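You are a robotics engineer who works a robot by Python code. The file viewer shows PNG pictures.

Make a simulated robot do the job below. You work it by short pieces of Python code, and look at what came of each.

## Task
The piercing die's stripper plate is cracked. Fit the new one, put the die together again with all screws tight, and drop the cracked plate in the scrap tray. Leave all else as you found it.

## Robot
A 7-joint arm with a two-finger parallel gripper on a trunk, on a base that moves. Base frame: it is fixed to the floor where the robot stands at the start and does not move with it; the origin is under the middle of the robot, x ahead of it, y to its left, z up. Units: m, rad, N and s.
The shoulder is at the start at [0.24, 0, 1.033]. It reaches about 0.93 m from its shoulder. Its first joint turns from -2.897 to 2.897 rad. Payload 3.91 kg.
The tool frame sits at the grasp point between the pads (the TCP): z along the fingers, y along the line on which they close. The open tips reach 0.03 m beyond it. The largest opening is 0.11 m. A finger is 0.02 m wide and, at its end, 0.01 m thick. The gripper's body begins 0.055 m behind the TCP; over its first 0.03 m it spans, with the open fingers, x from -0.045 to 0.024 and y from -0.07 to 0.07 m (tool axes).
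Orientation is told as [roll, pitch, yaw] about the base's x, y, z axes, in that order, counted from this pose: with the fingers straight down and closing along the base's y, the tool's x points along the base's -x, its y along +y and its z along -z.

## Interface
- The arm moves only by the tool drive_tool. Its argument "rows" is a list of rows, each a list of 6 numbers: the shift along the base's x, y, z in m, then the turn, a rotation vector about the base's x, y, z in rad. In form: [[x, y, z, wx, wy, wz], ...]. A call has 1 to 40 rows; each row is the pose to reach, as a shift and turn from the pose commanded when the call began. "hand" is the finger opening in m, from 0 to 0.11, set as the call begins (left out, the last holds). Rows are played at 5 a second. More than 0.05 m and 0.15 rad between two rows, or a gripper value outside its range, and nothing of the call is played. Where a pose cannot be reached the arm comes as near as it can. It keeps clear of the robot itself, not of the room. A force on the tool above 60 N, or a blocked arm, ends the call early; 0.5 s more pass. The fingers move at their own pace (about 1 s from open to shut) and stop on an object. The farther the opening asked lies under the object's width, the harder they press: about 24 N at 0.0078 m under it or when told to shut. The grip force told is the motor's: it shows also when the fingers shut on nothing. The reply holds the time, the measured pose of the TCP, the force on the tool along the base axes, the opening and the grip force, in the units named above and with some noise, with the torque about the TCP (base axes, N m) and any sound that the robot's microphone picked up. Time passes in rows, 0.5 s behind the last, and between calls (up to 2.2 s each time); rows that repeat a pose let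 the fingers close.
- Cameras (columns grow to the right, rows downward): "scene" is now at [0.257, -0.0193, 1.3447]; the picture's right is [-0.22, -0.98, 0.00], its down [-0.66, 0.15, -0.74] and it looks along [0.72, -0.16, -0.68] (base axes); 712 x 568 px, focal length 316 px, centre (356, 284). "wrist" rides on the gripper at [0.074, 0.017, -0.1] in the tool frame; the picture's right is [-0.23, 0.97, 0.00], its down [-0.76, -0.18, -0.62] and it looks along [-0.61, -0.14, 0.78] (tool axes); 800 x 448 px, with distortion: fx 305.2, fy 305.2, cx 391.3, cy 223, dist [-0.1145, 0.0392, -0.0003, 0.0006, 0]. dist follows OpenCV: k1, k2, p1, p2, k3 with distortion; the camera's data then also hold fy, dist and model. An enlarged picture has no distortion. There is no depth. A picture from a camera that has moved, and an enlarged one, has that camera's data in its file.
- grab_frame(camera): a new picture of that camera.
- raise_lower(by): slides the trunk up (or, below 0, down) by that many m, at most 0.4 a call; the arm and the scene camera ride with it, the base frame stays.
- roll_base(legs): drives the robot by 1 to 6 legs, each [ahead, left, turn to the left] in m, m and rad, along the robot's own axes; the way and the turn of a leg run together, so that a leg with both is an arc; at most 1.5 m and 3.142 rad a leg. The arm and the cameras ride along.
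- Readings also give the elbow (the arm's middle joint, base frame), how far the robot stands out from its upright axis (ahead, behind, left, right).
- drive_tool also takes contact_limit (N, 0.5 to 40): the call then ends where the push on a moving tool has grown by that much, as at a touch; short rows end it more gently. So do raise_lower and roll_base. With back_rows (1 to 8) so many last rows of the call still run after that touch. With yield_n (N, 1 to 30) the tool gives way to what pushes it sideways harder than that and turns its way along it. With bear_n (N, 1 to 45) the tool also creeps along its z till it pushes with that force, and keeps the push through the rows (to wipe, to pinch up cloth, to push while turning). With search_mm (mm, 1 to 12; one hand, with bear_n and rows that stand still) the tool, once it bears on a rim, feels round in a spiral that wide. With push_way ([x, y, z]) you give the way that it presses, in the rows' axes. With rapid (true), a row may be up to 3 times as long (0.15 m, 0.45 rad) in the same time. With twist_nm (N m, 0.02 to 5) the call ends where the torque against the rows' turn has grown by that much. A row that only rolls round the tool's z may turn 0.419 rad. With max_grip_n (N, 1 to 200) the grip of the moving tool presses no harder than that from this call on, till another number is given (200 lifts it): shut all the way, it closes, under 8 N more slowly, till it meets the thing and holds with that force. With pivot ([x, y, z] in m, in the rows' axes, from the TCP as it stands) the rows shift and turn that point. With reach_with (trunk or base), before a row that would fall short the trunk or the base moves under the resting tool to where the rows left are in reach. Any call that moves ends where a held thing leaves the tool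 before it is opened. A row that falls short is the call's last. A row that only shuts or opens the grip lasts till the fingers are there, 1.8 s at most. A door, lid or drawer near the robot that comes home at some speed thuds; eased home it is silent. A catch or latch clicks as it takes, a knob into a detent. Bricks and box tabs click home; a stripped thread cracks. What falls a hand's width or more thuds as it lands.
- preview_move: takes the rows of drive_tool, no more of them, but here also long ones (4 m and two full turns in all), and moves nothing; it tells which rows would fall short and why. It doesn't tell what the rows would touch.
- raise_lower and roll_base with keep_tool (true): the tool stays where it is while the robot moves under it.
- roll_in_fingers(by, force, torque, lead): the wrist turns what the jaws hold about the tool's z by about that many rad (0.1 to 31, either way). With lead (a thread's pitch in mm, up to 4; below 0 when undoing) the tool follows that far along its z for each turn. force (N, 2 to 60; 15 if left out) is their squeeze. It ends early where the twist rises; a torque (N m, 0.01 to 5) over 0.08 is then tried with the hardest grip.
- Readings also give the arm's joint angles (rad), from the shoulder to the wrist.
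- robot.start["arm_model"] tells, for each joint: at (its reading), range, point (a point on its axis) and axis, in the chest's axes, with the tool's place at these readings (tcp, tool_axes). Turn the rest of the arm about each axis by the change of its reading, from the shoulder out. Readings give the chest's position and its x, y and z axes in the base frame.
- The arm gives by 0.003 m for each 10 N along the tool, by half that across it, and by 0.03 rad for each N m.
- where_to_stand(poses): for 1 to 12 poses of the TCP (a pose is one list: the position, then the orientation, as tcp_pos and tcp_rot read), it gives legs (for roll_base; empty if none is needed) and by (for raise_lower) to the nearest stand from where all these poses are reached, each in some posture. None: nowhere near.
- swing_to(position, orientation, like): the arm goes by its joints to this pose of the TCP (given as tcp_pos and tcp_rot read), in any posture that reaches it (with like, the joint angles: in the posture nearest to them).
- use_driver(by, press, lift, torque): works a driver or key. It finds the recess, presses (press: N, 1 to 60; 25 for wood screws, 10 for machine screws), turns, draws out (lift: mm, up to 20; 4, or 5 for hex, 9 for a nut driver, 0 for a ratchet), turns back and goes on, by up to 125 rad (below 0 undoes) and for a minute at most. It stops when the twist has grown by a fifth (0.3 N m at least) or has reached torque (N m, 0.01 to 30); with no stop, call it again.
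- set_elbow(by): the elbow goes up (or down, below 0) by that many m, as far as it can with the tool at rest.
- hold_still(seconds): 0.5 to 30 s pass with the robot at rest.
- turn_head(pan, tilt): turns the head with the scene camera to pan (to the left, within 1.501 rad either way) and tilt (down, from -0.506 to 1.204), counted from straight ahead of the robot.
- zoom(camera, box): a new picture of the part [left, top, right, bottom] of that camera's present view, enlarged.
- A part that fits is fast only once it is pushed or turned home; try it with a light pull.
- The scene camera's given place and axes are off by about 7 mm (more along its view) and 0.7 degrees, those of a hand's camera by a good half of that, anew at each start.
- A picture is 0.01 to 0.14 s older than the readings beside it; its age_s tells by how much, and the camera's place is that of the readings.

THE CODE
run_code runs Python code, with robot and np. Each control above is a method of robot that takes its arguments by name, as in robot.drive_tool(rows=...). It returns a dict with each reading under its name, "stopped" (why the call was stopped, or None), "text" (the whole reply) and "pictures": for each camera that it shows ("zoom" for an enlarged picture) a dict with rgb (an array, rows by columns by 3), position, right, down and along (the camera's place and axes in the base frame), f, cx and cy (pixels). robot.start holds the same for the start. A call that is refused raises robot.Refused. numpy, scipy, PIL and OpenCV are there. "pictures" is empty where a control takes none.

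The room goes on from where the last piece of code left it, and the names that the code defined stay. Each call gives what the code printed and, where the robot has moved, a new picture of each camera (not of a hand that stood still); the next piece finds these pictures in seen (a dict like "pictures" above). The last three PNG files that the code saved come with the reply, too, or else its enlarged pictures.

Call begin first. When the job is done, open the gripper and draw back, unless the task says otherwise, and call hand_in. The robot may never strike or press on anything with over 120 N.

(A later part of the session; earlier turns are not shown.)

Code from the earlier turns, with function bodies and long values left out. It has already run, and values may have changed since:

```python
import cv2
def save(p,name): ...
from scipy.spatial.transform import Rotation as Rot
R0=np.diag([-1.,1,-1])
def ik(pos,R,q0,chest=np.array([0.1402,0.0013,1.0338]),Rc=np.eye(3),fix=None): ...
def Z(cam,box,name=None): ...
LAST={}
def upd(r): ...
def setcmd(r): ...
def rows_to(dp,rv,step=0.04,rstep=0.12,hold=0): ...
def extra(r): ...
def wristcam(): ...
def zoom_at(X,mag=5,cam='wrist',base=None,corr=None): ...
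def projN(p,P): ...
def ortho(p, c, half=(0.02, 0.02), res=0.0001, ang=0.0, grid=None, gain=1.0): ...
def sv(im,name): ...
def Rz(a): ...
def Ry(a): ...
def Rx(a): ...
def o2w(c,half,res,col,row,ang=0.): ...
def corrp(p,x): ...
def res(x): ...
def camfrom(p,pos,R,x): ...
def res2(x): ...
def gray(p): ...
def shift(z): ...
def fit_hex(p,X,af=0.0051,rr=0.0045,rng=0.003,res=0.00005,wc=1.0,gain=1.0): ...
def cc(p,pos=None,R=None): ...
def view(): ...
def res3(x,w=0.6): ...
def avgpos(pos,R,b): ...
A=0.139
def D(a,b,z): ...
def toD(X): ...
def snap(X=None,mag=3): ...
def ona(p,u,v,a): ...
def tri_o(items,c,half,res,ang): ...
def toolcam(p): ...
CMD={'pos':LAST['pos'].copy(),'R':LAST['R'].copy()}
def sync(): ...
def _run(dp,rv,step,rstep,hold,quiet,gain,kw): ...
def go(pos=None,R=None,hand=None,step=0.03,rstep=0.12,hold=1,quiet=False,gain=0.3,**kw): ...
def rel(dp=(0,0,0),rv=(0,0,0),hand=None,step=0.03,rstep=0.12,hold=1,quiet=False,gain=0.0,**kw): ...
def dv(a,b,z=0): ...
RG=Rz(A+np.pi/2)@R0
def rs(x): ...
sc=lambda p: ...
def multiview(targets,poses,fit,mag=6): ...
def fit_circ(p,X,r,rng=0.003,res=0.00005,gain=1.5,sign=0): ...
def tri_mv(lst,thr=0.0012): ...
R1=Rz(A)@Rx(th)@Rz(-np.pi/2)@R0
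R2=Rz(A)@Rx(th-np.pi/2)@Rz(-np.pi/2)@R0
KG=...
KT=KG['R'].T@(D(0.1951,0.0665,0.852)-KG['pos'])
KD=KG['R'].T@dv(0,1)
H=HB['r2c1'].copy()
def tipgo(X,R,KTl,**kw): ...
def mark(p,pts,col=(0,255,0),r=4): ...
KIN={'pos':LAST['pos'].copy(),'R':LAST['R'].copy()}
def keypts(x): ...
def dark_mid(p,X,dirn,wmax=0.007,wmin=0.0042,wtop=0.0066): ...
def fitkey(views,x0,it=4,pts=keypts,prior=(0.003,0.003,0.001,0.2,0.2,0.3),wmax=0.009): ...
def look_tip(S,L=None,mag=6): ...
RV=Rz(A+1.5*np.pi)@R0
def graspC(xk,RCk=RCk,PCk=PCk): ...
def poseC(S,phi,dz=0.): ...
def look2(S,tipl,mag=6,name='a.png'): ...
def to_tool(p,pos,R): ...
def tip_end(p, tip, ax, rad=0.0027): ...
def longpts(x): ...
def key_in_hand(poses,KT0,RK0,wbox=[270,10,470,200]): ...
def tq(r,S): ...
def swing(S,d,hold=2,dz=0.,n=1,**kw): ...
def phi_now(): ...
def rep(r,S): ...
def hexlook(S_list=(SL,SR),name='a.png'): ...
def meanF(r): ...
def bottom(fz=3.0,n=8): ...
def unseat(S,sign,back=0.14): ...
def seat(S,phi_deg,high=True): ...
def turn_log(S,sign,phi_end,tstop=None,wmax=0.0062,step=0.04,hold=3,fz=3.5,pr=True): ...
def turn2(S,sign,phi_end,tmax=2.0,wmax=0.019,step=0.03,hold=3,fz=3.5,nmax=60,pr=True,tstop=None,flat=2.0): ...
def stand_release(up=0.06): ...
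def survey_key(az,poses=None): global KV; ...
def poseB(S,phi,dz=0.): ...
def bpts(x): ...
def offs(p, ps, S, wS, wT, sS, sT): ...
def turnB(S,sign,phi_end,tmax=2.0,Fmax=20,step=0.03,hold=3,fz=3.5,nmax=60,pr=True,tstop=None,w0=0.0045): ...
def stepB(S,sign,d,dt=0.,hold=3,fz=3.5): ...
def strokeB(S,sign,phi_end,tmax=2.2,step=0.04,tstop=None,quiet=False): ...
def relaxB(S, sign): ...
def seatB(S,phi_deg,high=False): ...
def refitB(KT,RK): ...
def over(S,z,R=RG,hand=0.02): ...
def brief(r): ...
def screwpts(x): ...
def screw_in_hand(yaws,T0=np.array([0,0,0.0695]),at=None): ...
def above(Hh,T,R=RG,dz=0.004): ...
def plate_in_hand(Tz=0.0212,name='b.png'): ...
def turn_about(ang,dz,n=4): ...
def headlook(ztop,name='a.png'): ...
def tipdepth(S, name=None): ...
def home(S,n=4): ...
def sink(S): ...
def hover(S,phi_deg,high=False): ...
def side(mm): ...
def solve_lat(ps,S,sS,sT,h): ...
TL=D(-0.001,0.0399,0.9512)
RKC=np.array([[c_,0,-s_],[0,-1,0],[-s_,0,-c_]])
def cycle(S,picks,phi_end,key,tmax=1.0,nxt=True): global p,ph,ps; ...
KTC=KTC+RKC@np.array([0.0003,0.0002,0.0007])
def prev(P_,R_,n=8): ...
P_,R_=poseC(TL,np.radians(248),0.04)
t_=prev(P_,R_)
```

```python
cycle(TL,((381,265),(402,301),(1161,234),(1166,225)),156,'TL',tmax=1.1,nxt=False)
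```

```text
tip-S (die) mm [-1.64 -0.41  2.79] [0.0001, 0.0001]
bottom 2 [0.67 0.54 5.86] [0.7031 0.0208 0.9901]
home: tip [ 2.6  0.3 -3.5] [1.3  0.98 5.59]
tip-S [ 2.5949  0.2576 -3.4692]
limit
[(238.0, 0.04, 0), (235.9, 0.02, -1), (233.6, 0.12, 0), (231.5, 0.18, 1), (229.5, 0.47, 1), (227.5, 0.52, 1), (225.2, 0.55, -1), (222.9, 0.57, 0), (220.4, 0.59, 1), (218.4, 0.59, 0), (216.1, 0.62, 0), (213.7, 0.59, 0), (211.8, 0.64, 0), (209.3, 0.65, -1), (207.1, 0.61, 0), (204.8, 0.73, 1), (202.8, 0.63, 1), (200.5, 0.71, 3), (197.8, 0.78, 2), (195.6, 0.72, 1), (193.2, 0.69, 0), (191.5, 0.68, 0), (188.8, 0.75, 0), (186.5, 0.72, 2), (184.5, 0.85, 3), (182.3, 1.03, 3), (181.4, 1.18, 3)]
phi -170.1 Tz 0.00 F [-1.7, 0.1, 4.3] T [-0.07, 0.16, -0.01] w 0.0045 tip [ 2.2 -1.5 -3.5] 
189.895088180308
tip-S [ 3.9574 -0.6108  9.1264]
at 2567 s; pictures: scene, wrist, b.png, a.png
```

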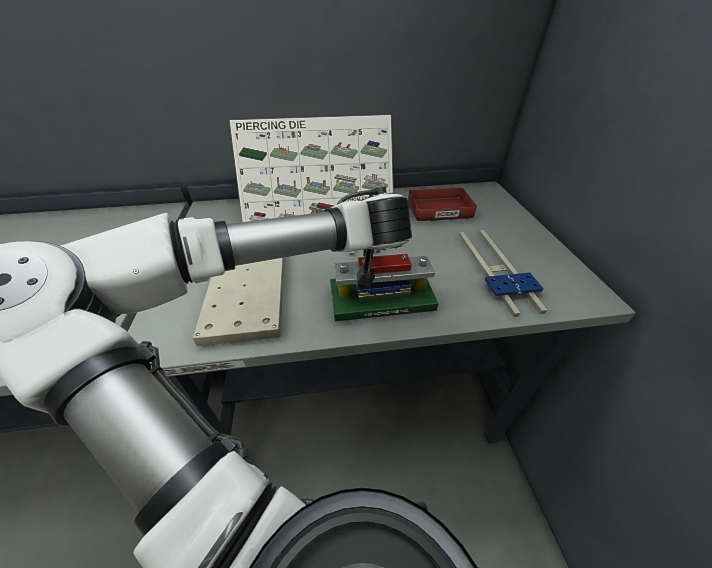

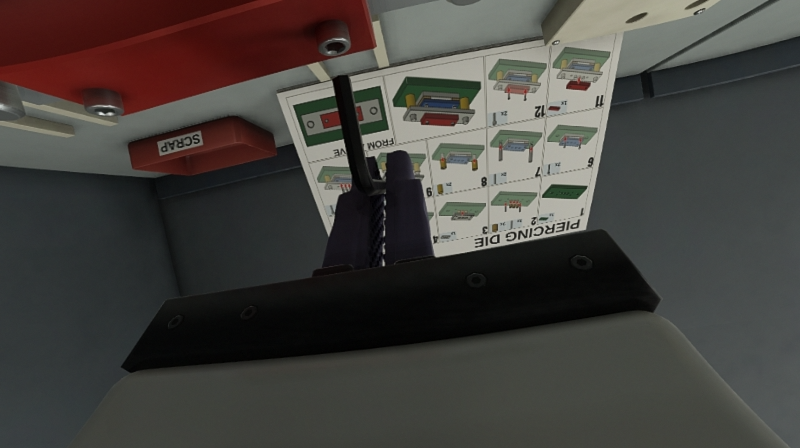

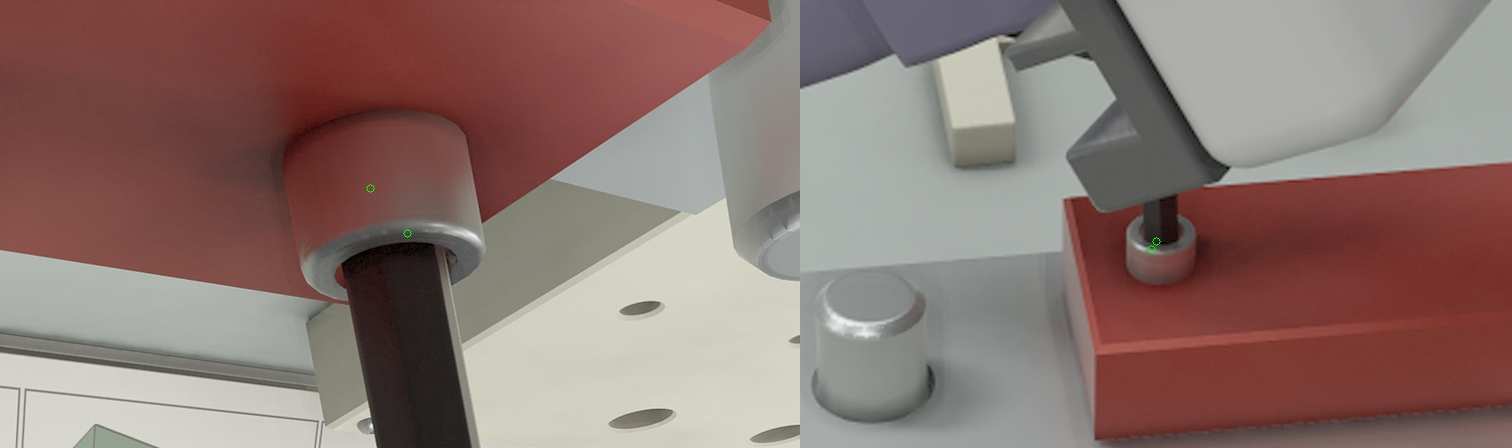

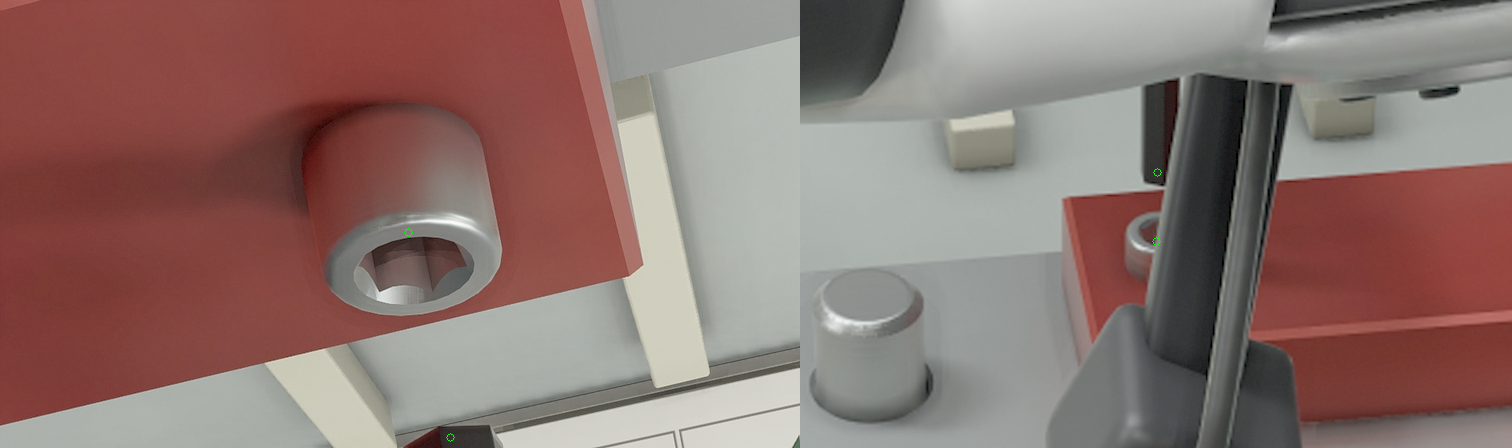

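```python
rel((0,0,0.06),step=0.01,quiet=True)
go(D(-0.06,0.10,1.09),RG,quiet=True)
upd(robot.roll_base(legs=[[0.06,0,0]]));sync();print(LAST['r']['robot x, y, heading'])
xb,Rb,LT=refitB(KTC,RKC)
print(xb[:3],Rb,LT)
ims=[]
for n_ in 'ka kb kc kd ke kf kg'.split():
    v_=globals()[n_]
    if isinstance(v_,dict) and 'rgb' in v_: ims.append(cv2.resize(np.asarray(v_['rgb']).astype(np.uint8),(480,270)));print(n_)
while len(ims)%4: ims.append(np.zeros((270,480,3),np.uint8))
sv(np.vstack([np.hstack(ims[i:i+4]) for i in range(0,len(ims),4)]),'b.png')
print(KG,KIN,KT,KD)
```

```text
[-0.0049, 0.0016, 0.003]
n 39 rms mm 0.22512071556969787
[ 0.0003 -0.0001  0.0003] [[ 0.9989 -0.0164 -0.042 ]
 [ 0.0163  0.9999 -0.0023]
 [ 0.042   0.0016  0.9991]] [-0.4, -0.7, -11.9, 0.3]
long tip [-0.0219  0.0014  0.0526] [ 0.2  0.  -0.1]
[ 0.0544 -0.0002 -0.0066] [[ 0.5306 -0.0106 -0.8476]
 [-0.0163 -0.9999  0.0023]
 [-0.8475  0.0126 -0.5307]] [-0.0219  0.0014  0.0525]
ka
kb
kc
kd
ke
kf
kg
{'pos': array([ 0.8825, -0.0257,  0.8733]), 'R': array([[-0.0962,  0.9904, -0.0992],
       [ 0.7044,  0.1382,  0.6963],
       [ 0.7033, -0.0028, -0.7109]])} {'pos': array([0.6936, 0.3301, 0.9159]), 'R': array([[-0.0942,  0.9904,  0.1014],
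       [ 0.6997,  0.1383, -0.701 ],
       [-0.7082,  0.0049, -0.706 ]])} [0.0349 0.     0.0645] [ 0.7109 -0.0004  0.7033]
at 2580 s; pictures: scene, wrist, a.png, b.png
```

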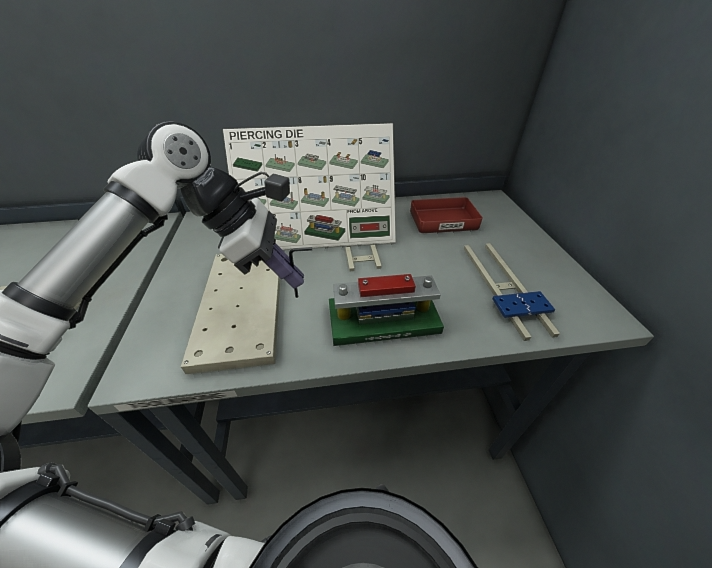

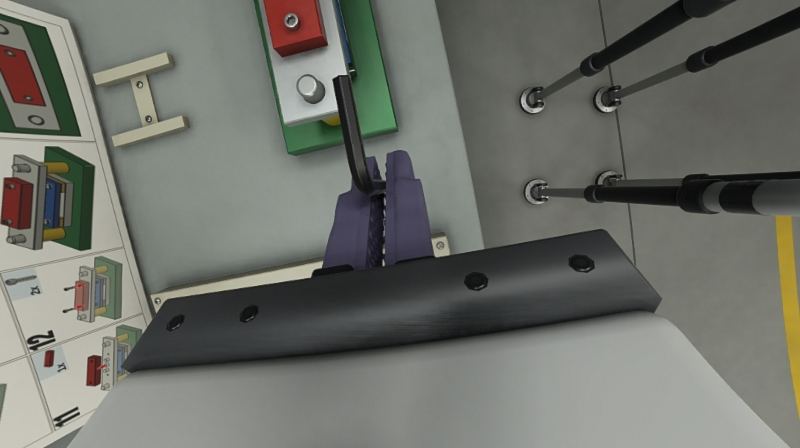

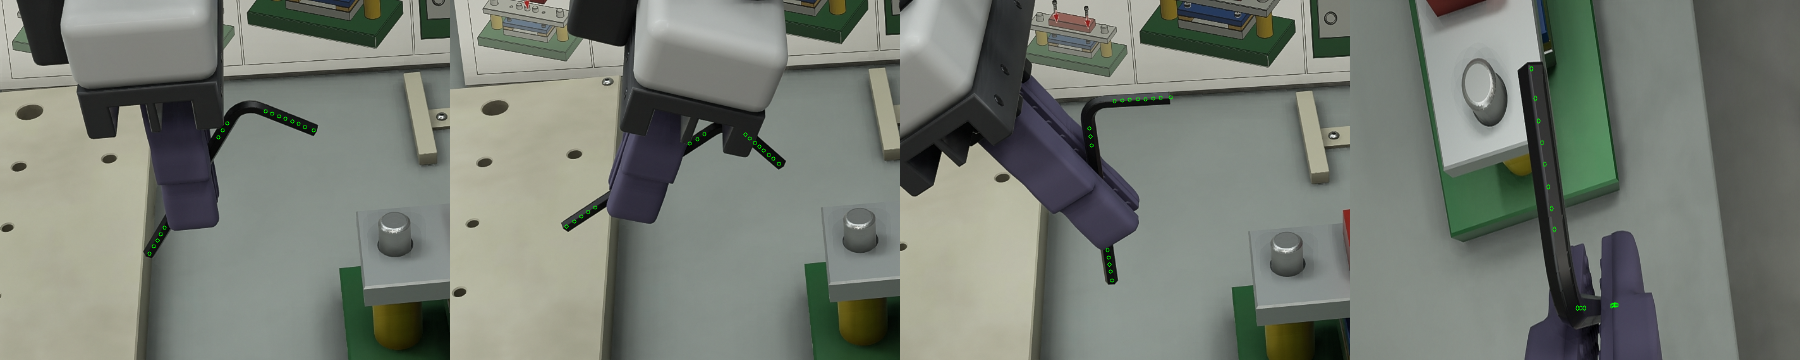

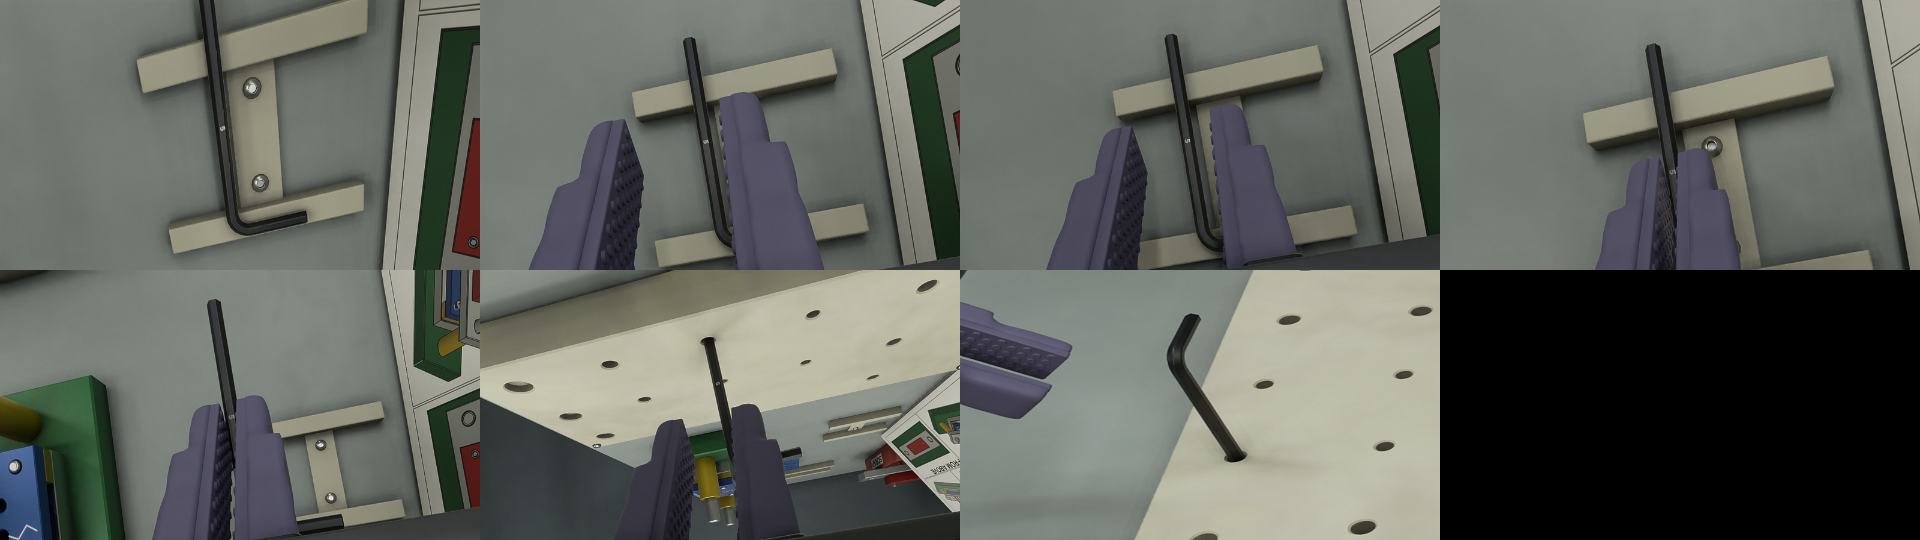

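```python
c_,s_=0.5306,0.8476
Rb0=np.array([[c_,0,-s_],[0,-1,0],[-s_,0,-c_]])
KTC=np.array([LT[0],0.0005,LT[2]]);RKC=np.array([-Rb0[:,2],Rb0[:,1],Rb0[:,0]]).T
Hh=H+dv(0.001,0.0,0)
go(D(0.0,0.25,1.04),Rz(A+0.8*np.pi)@R0,quiet=True)
go(*poseC(Hh,A,0.09),quiet=True)
go(*poseC(Hh,A,0.02),step=0.012,quiet=True)
go(*poseC(Hh,A,0.003),step=0.003,contact_limit=3,hold=2)
p,ps=look2(H,KTC)
```

```text
t 2588.3 D [0.0476 0.3564 0.9238] rot [0.002, 0.563, -3.0] err [-1.3  1.  -0.3] F [-0.9, 0.1, 0.2] T [-0.01, 0.02, -0.01] w 0.0045 g 23.4 stop None
   ! mean force: [0.3, 0.3, -0.23]
tip-S [0.7968 0.7467 2.7482]
at 2588 s; pictures: scene, wrist, a.png
```

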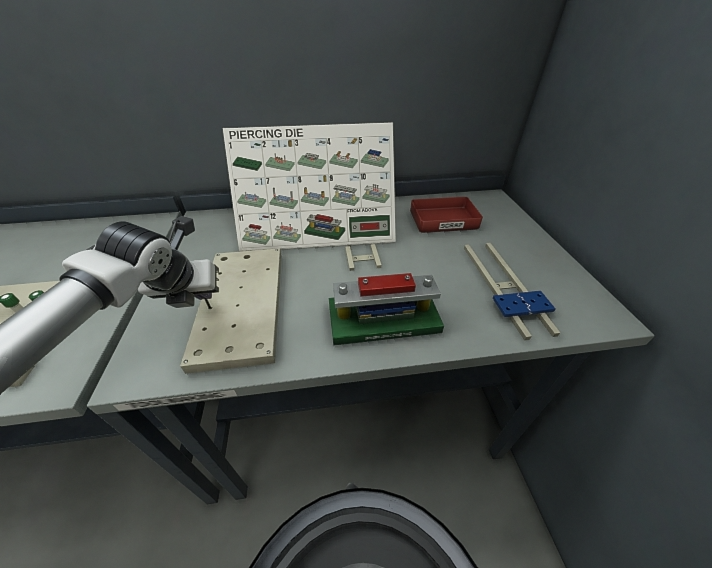

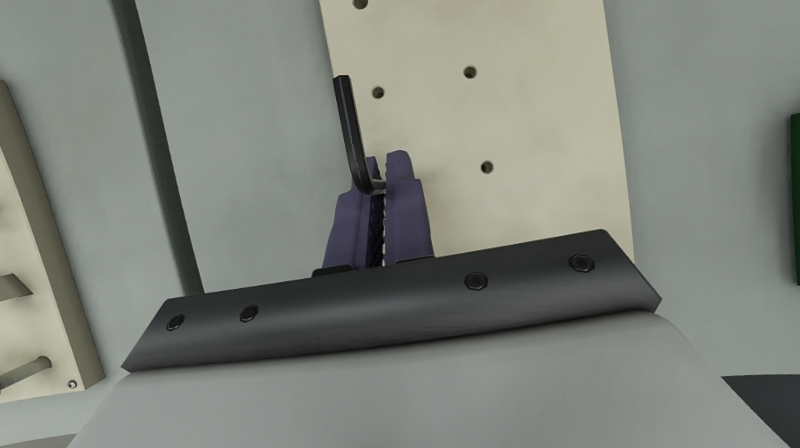

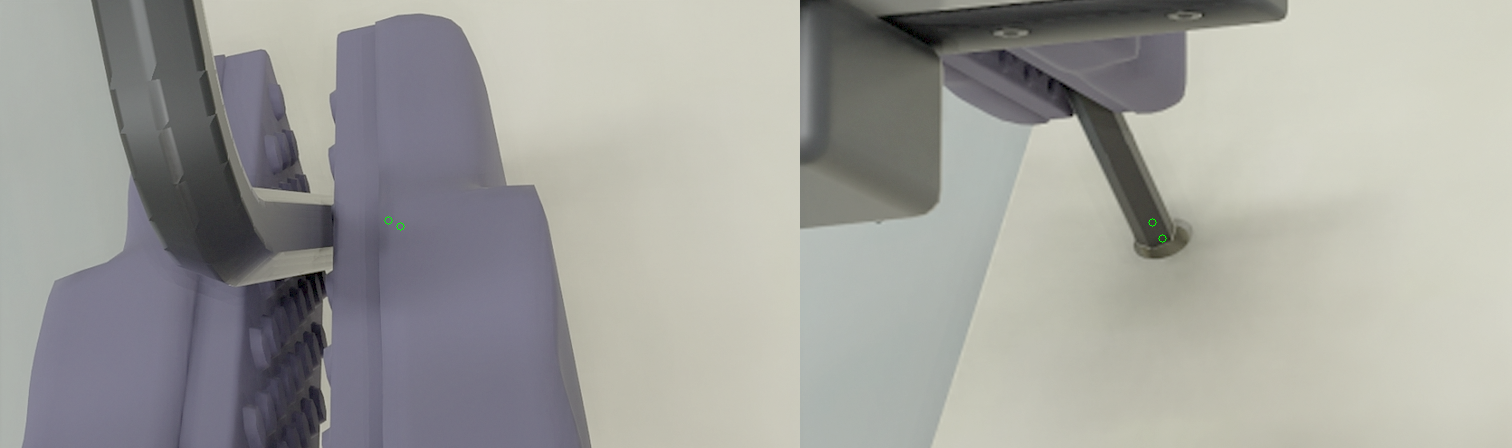

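```python
rel(dv(0.0005,0,0),hold=2,quiet=True)
for i in range(7):
    r=rel((0,0,-0.004),step=0.001,contact_limit=2.5)
    if r['stopped']: break
print(tipdepth(H))
p,ps=look2(H,KTC)
```

```text
t 2590.3 D [0.049  0.3566 0.919 ] rot [0.002, 0.563, -3.0] err [ 0.  1. -1.] F [-0.7, -0.3, 0.0] T [0.01, 0.0, -0.01] w 0.0045 g 24.1 stop None
t 2591.4 D [0.0495 0.3564 0.9158] rot [0.002, 0.56, -2.999] err [ 0.5  0.9 -0.2] F [-0.6, -1.4, -0.7] T [-0.06, 0.04, -0.01] w 0.0045 g 23.9 stop None
t 2592.6 D [0.0501 0.3548 0.9119] rot [0.001, 0.562, -2.999] err [ 1.3 -0.6 -0.1] F [-0.3, -0.3, -0.8] T [0.0, 0.03, 0.02] w 0.0045 g 24.4 stop None
t 2593.8 D [0.0494 0.3549 0.9078] rot [0.003, 0.562, -2.999] err [ 0.6 -0.6 -0.2] F [-0.8, -0.3, 0.1] T [-0.01, 0.01, -0.04] w 0.0045 g 24.4 stop None
t 2595.0 D [0.0494 0.3551 0.9035] rot [0.001, 0.562, -3.001] err [ 0.6 -0.4 -0.5] F [0.2, -0.3, 0.2] T [-0.01, 0.0, 0.04] w 0.0045 g 23.8 stop None
t 2596.2 D [0.049  0.3559 0.8998] rot [0.001, 0.562, -3.001] err [ 0.1  0.3 -0.2] F [0.3, -0.7, 0.4] T [-0.03, -0.03, -0.01] w 0.0045 g 24.8 stop None
t 2597.4 D [0.049  0.3559 0.8998] rot [0.001, 0.562, -3.001] err [0.1 0.3 3.8] F [0.7, 1.5, 0.0] T [0.0, 0.0, 0.02] w 0.0045 g 24.2 stop stopped in row 3: the force on the tool changed by as much as was asked; the commanded pose now lies on the row's line, as far along as the tool got
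   ! stopped in row 3: the force on the tool changed by as much as was asked; the commanded pose now lies on the row's line, as far along as the tool got
[  1.591    0.3638 -20.8464]
tip-S [  1.591    0.3638 -20.8464]
at 2597 s; pictures: scene, wrist, a.png
```

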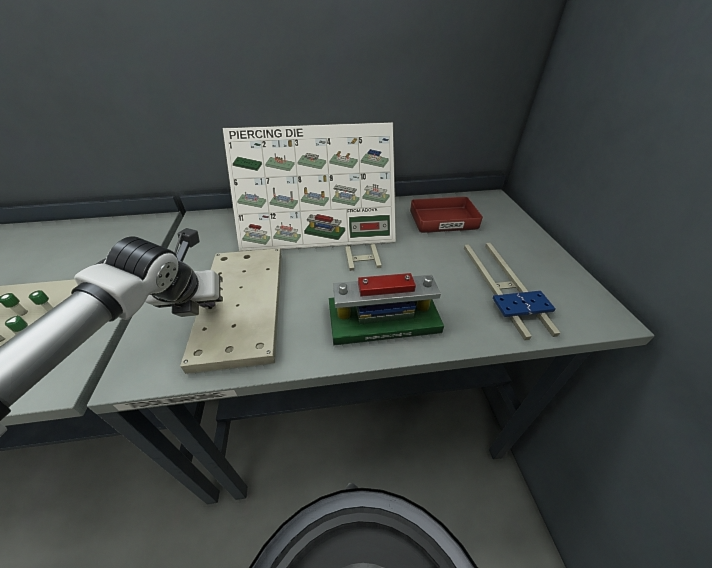

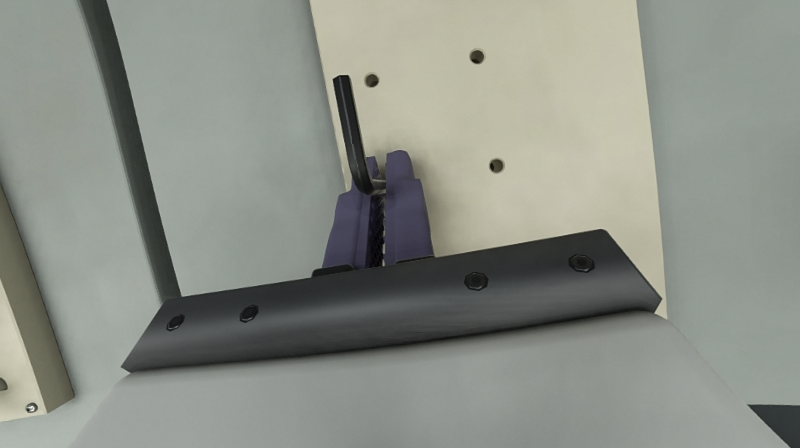

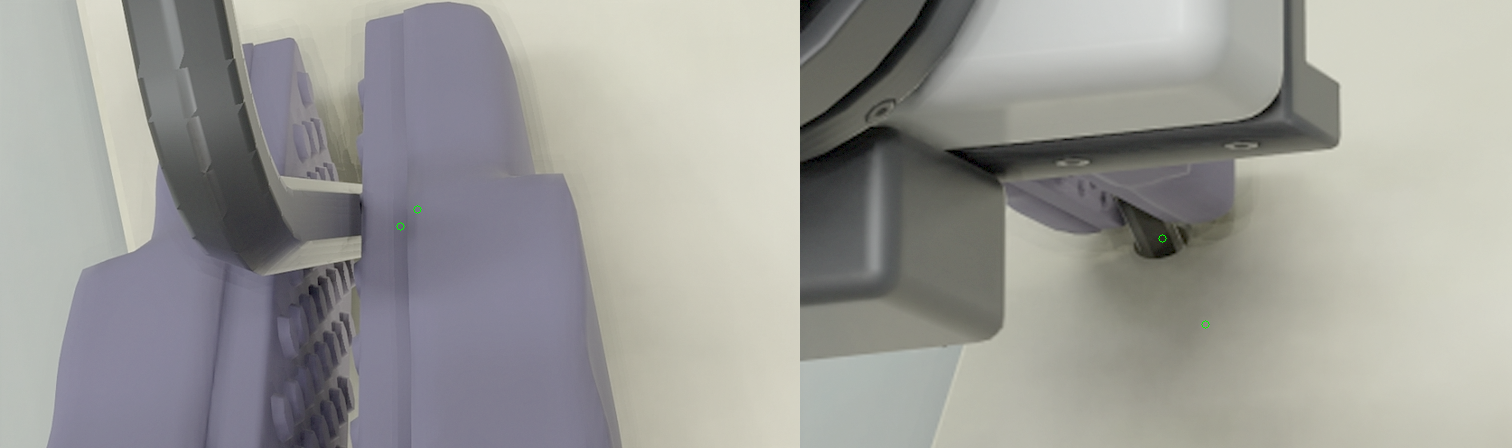

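```python
rel(hand=0.025,hold=4,quiet=True)
rel((0,0,0.04),step=0.008,quiet=True,contact_limit=4)
rel((0,0,0.08),step=0.015,quiet=True)
go(D(0.05,0.36,1.03),Rz(A+np.pi)@R0,quiet=True)
go(D(0.05,0.36,1.03),Rz(A+1.25*np.pi)@R0,quiet=True)
go(D(0.06,0.37,1.03),RV,quiet=True)
xk,Rk=survey_key(A)
tip0=KIN['pos']+KIN['R']@KT;print(toD(tip0))
Rrel=Rz(-A)@R2;Prel=-Rrel@KT
RK2=Rk@Rrel;PK2_=xk[:3]+Rk@Prel;print(toD(PK2_),RK2)
go(D(0.06,0.39,1.02),RV,hand=0.02,quiet=True)
Ppre=PK2_-RK2[:,2]*0.06
print(toD(Ppre),prev(Ppre+[0,0,0.03],RK2),LAST['q'])
```

```text
n 73 rms mm 0.2921560013297692
[0.0568 0.3556 0.8448] [[ 0.9989  0.0206  0.0412]
 [-0.02    0.9997 -0.0148]
 [-0.0415  0.014   0.999 ]]
[0.0577 0.3538 0.8456]
[0.0601 0.3754 0.9154] [[-0.1139  0.9921  0.0532]
 [ 0.7084  0.1186 -0.6958]
 [-0.6966 -0.0415 -0.7163]]
[0.0627 0.4172 0.9584] every row is in reach [-1.363  1.955  1.501  1.351  1.206  1.714 -1.735]
at 2620 s; pictures: scene, wrist, a.png
```

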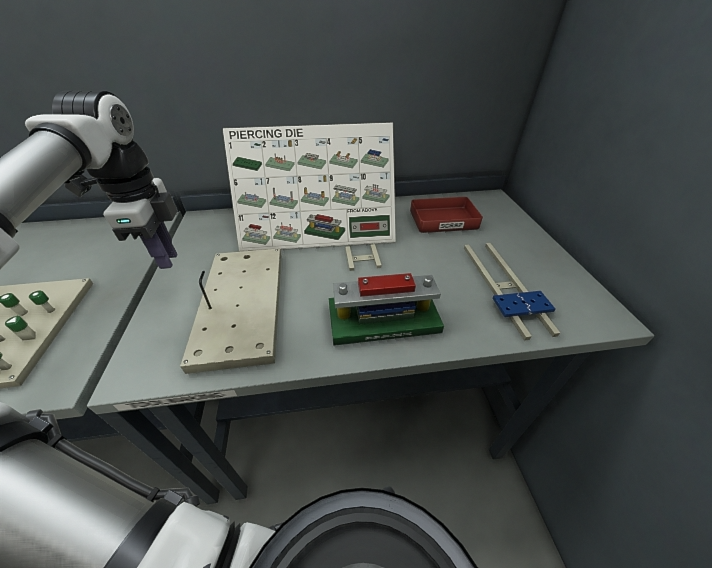

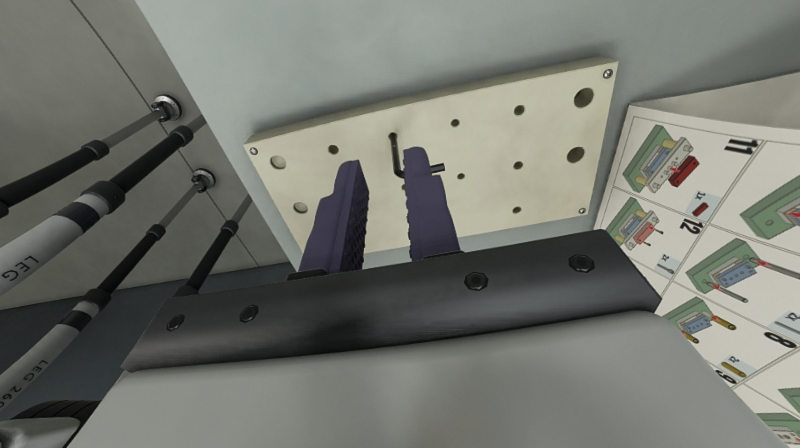

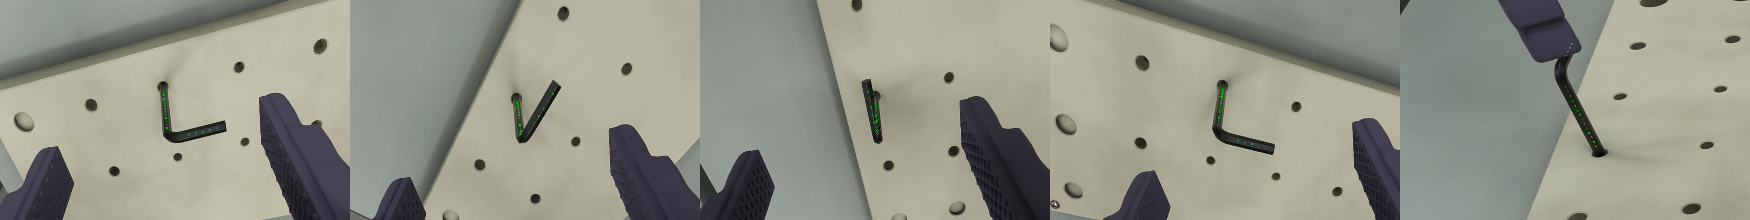

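```python
go(Ppre+[0,0,0.03],RK2,step=0.015,quiet=True)
go(Ppre,RK2,step=0.01)
go(PK2_-RK2[:,2]*0.025,RK2,step=0.005,contact_limit=3)
go(PK2_,RK2,step=0.004,contact_limit=3,hold=2)
w=Z('wrist',[290,60,490,220]);sv((255*(np.asarray(w['rgb'])/255.)**(1/1.6)).astype(np.uint8),'a.png')
s=robot.grab_frame(camera='scene')['pictures']['scene']
ps=sc(zoom_at(H+[0,0,0.05],6,cam='scene',base=s,corr=sc));save(ps,'b.png')
```

```text
t 2623.5 D [0.0611 0.416  0.9581] rot [-0.053, -0.765, -1.417] err [-1.4 -1.4 -0.3] F [-0.3, -0.1, 0.1] T [0.03, 0.0, -0.01] w 0.0203 g 0.0 stop None
t 2625.5 D [0.0612 0.3924 0.9311] rot [-0.054, -0.774, -1.416] err [ 0.1 -0.5 -2.2] F [-0.2, 0.2, -0.4] T [-0.02, -0.01, 0.0] w 0.0203 g 0.1 stop None
t 2627.4 D [0.0605 0.3766 0.915 ] rot [-0.054, -0.774, -1.416] err [ 0.3  1.2 -0.4] F [0.1, -0.8, -0.3] T [-0.01, 0.0, 0.01] w 0.0203 g 0.1 stop None
   ! mean force: [-0.04, -0.16, -0.07]
at 2627 s; pictures: scene, wrist, a.png, b.png
```

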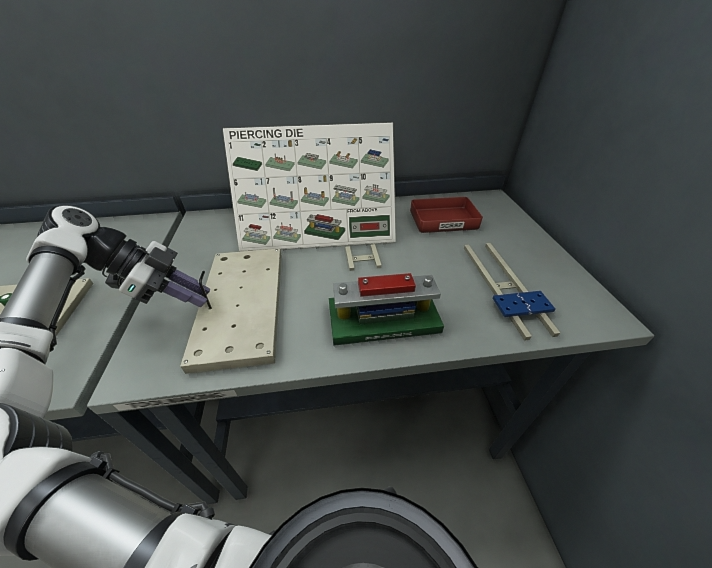

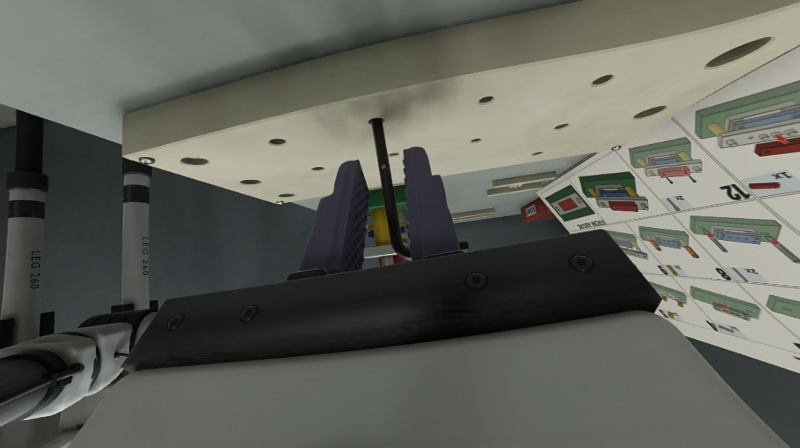

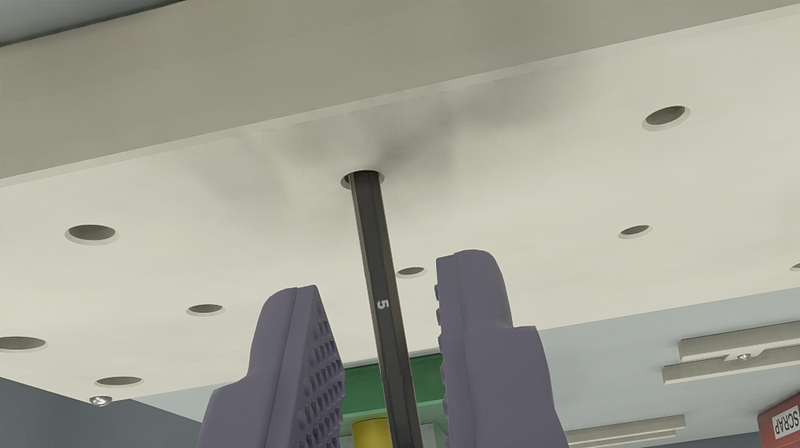

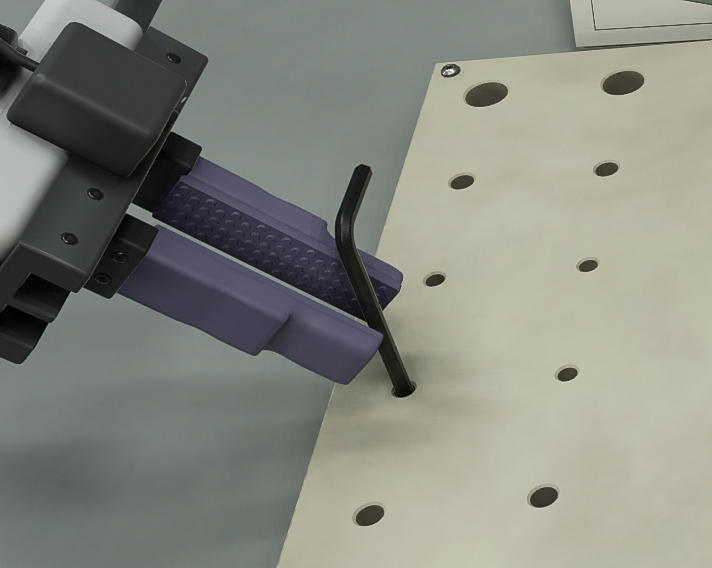

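```python
rel(dv(0,-0.0014,0),hold=2)
rel(hand=0.0,hold=6)
w1=Z('wrist',[290,60,490,280])
rel(Rk[:,2]*0.006,step=0.0015,contact_limit=4)
rel(Rk[:,2]*0.024,step=0.003,contact_limit=4)
rel((0,0,0.05),step=0.01,hold=2)
w2=Z('wrist',[290,60,490,280])
s=robot.grab_frame(camera='scene')['pictures']['scene']
ps=sc(zoom_at(LAST['pos']-[0,0,0.02],6,cam='scene',base=s,corr=sc));save(ps,'b.png')
sv(np.hstack([(255*(np.asarray(w['rgb'])/255.)**(1/1.6)).astype(np.uint8) for w in (w1,w2)]),'a.png')
```

```text
t 2628.1 D [0.0611 0.3751 0.9155] rot [-0.054, -0.774, -1.416] err [0.8 0.8 0.2] F [-0.1, 0.4, -0.6] T [-0.03, 0.0, 0.01] w 0.0203 g 0.0 stop None
   ! mean force: [0.1, -0.22, -0.14]
t 2630.3 D [0.0613 0.375  0.9155] rot [-0.065, -0.774, -1.407] err [1.  0.7 0.2] F [1.0, 0.2, 0.1] T [-0.03, -0.01, 0.02] w 0.0048 g 23.6 stop None
   ! mean force: [0.14, -0.07, 0.13]
t 2631.5 D [0.0607 0.3748 0.9223] rot [-0.065, -0.772, -1.407] err [0.1 0.5 1. ] F [-1.0, -0.3, 0.3] T [0.01, -0.03, 0.02] w 0.0048 g 24.2 stop None
t 2633.5 D [0.0628 0.3739 0.9455] rot [-0.065, -0.772, -1.407] err [1.3 0.1 0.3] F [-0.6, -0.3, -1.7] T [-0.01, -0.01, 0.03] w 0.0048 g 23.9 stop None
t 2635.0 D [0.061  0.375  0.9935] rot [-0.067, -0.772, -1.407] err [-0.6  1.  -1.7] F [-0.4, 0.5, -0.4] T [0.04, -0.02, 0.01] w 0.0048 g 23.8 stop None
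   ! mean force: [-0.38, -0.02, -0.09]
at 2635 s; pictures: scene, wrist, b.png, a.png
```

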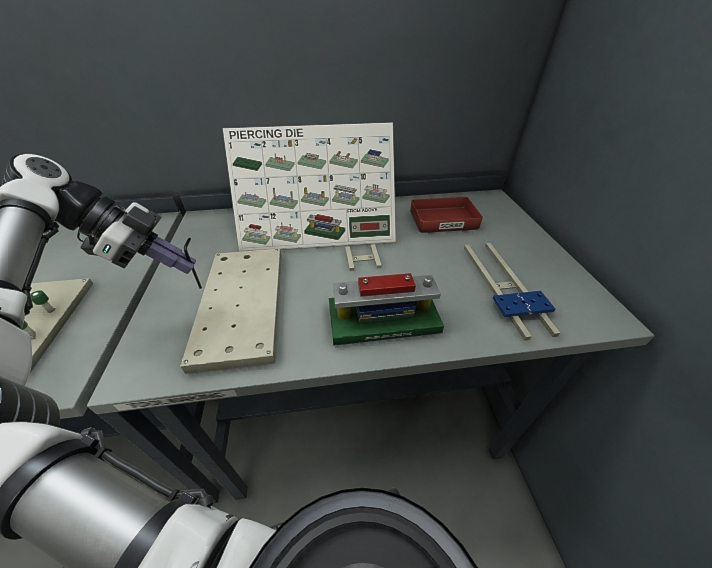

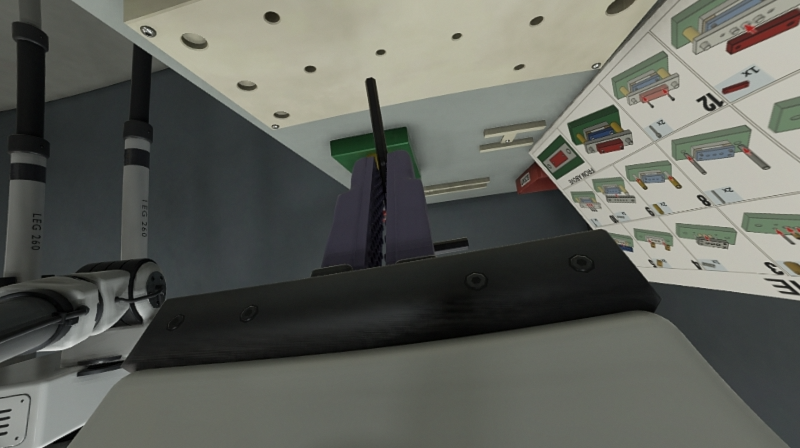

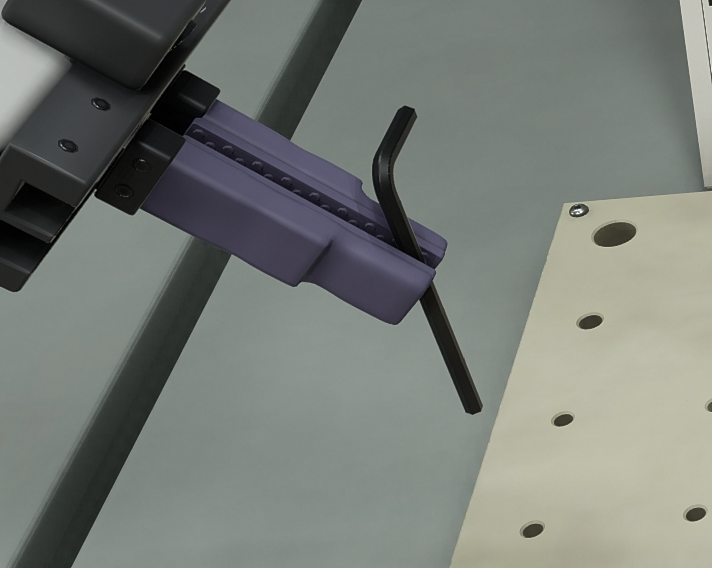

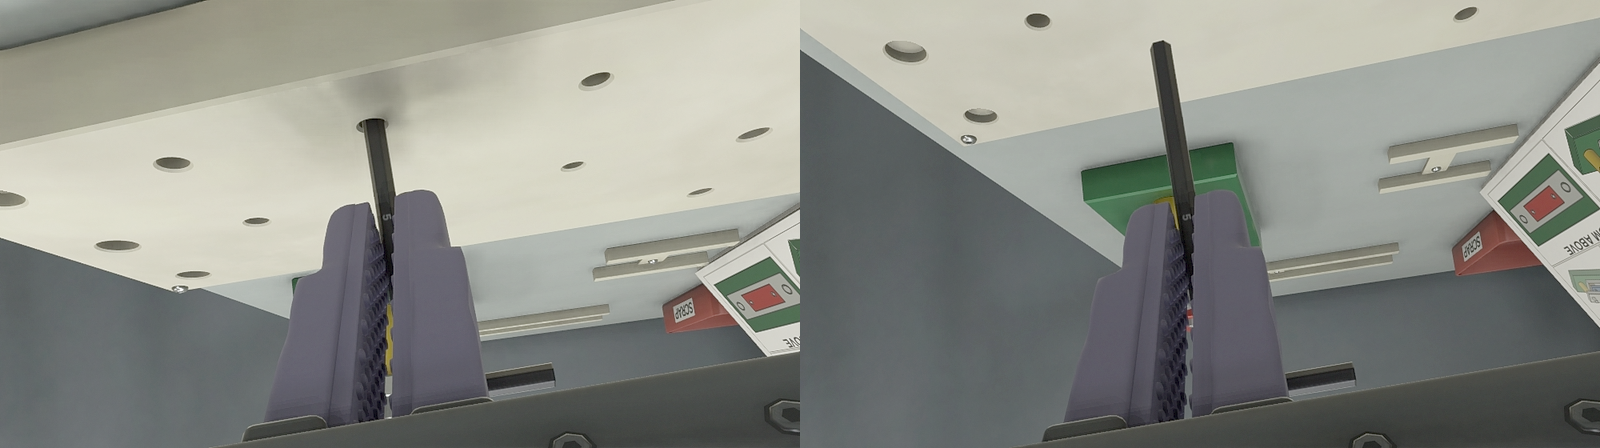

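```python
go(D(0.07,0.34,1.04),R2,step=0.015,quiet=True)
go(D(0.12,0.22,1.04),RV,step=0.015,rstep=0.1,quiet=True)
P_=D(0.1945,-0.003,0.98);t_=prev(P_,R1);print(t_)
if 'every row' in t_:
    go(P_,R1,step=0.015,rstep=0.1)
    go(D(0.1945,-0.003,0.90),R1,step=0.008,contact_limit=3,hold=2)
    print(LAST['q'])
    w=toolcam(Z('wrist',[290,50,500,280]))
    sv(mark(dict(w,rgb=(255*(np.asarray(w['rgb'])/255.)**(1/1.4)).astype(np.uint8)),[KT,KT-KD*0.02,KT-KD*0.04,KT-KD*0.0907+[0,0.0333,0],KT-KD*0.0907+[0,0.025,0]]),'a.png')
    s=robot.grab_frame(camera='scene')['pictures']['scene']
    ps=sc(zoom_at(D(0.2,0.01,0.865),8,cam='scene',base=s,corr=sc));tw=lambda v:LAST['pos']+LAST['R']@v
    sv(mark(ps,[tw(KT),tw(KT-KD*0.0907),tw(KT-KD*0.0907+[0,0.0333,0])]),'b.png')
```

```text
every row is in reach
t 2642.8 D [ 0.1921 -0.0028  0.981 ] rot [0.006, 0.79, -1.428] err [-2.4 -0.1  1. ] F [-0.2, -0.2, -0.1] T [-0.01, 0.04, 0.02] w 0.0048 g 24.0 stop None
t 2646.6 D [ 0.1949 -0.0044  0.8994] rot [0.006, 0.787, -1.426] err [ 0.6 -1.3 -0.6] F [-0.1, 0.8, -0.1] T [0.02, 0.0, 0.0] w 0.0048 g 24.4 stop None
   ! mean force: [0.01, -0.34, -0.24]
[-0.105  1.81   2.072  0.829  1.635  1.923 -2.271]
at 2647 s; pictures: scene, wrist, a.png, b.png
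```

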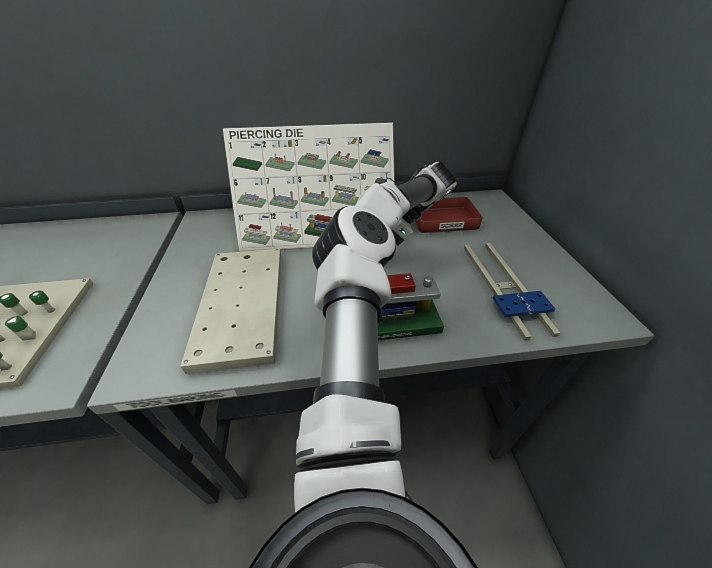

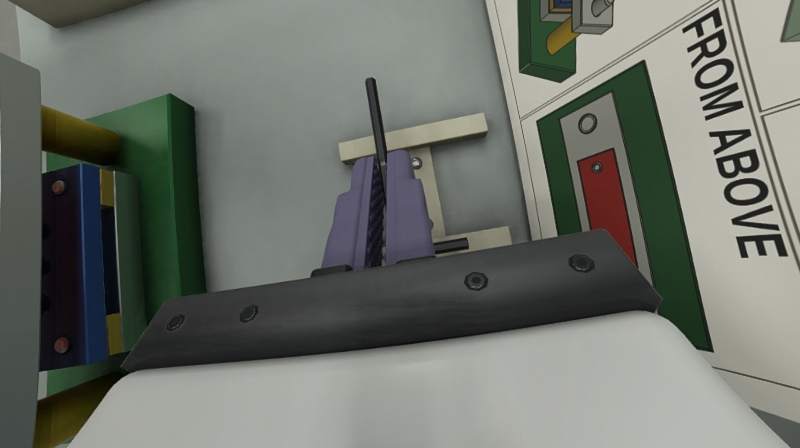

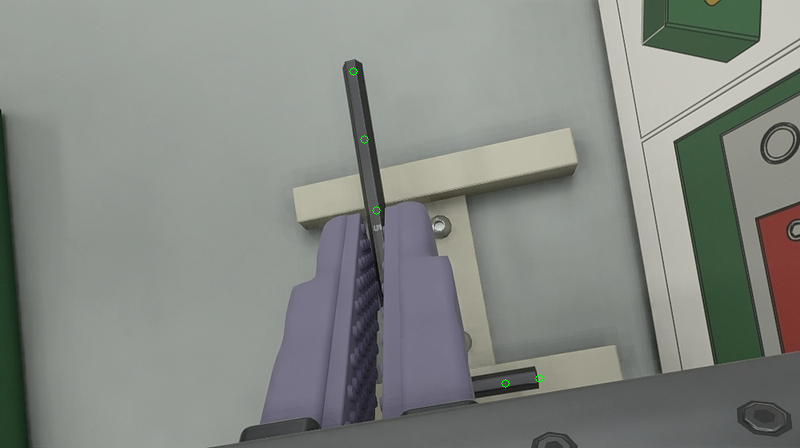

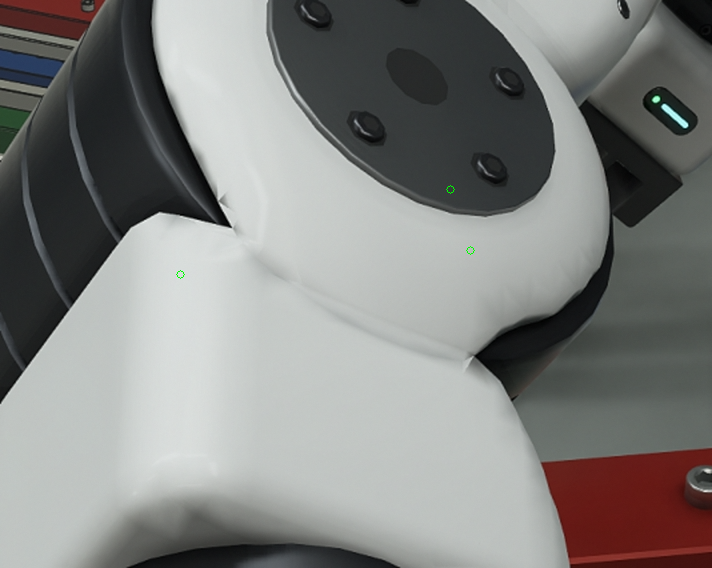

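```python
go(D(0.1951,-0.0032,0.879),R1,step=0.004,contact_limit=3,hold=2)
r=rel((0,0,-0.008),step=0.0007,contact_limit=2)
upd(robot.hold_still(seconds=0.5));brief(LAST['r'])
w=Z('wrist',[290,50,500,280]);sv((255*(np.asarray(w['rgb'])/255.)**(1/1.4)).astype(np.uint8),'a.png')
```

```text
t 2648.3 D [ 0.1976 -0.0033  0.8788] rot [0.006, 0.787, -1.426] err [ 2.5  0.3 -0.2] F [0.4, -0.4, 0.0] T [0.04, 0.05, 0.02] w 0.0048 g 23.8 stop None
   ! mean force: [-0.06, 0.14, -0.57]
t 2650.6 D [ 0.1956 -0.0021  0.8734] rot [0.006, 0.787, -1.426] err [-0.4  1.1  2.5] F [-0.7, 0.5, 0.1] T [0.0, 0.01, -0.02] w 0.0048 g 24.2 stop stopped in row 9: the force on the tool changed by as much as was asked; the commanded pose now lies on the row's line, as far along as the tool got
   ! stopped in row 9: the force on the tool changed by as much as was asked; the commanded pose now lies on the row's line, as far along as the tool got
['mean force: [-0.16, -0.03, -0.01]'] [ 0.1956 -0.0021  0.8734] [0.006, 0.787, -1.426] 0.0048 24.2 [0.0, 0.1, 0.3] [0.01, 0.01, 0.01] 2651.2
at 2651 s; pictures: scene, wrist, a.png
```

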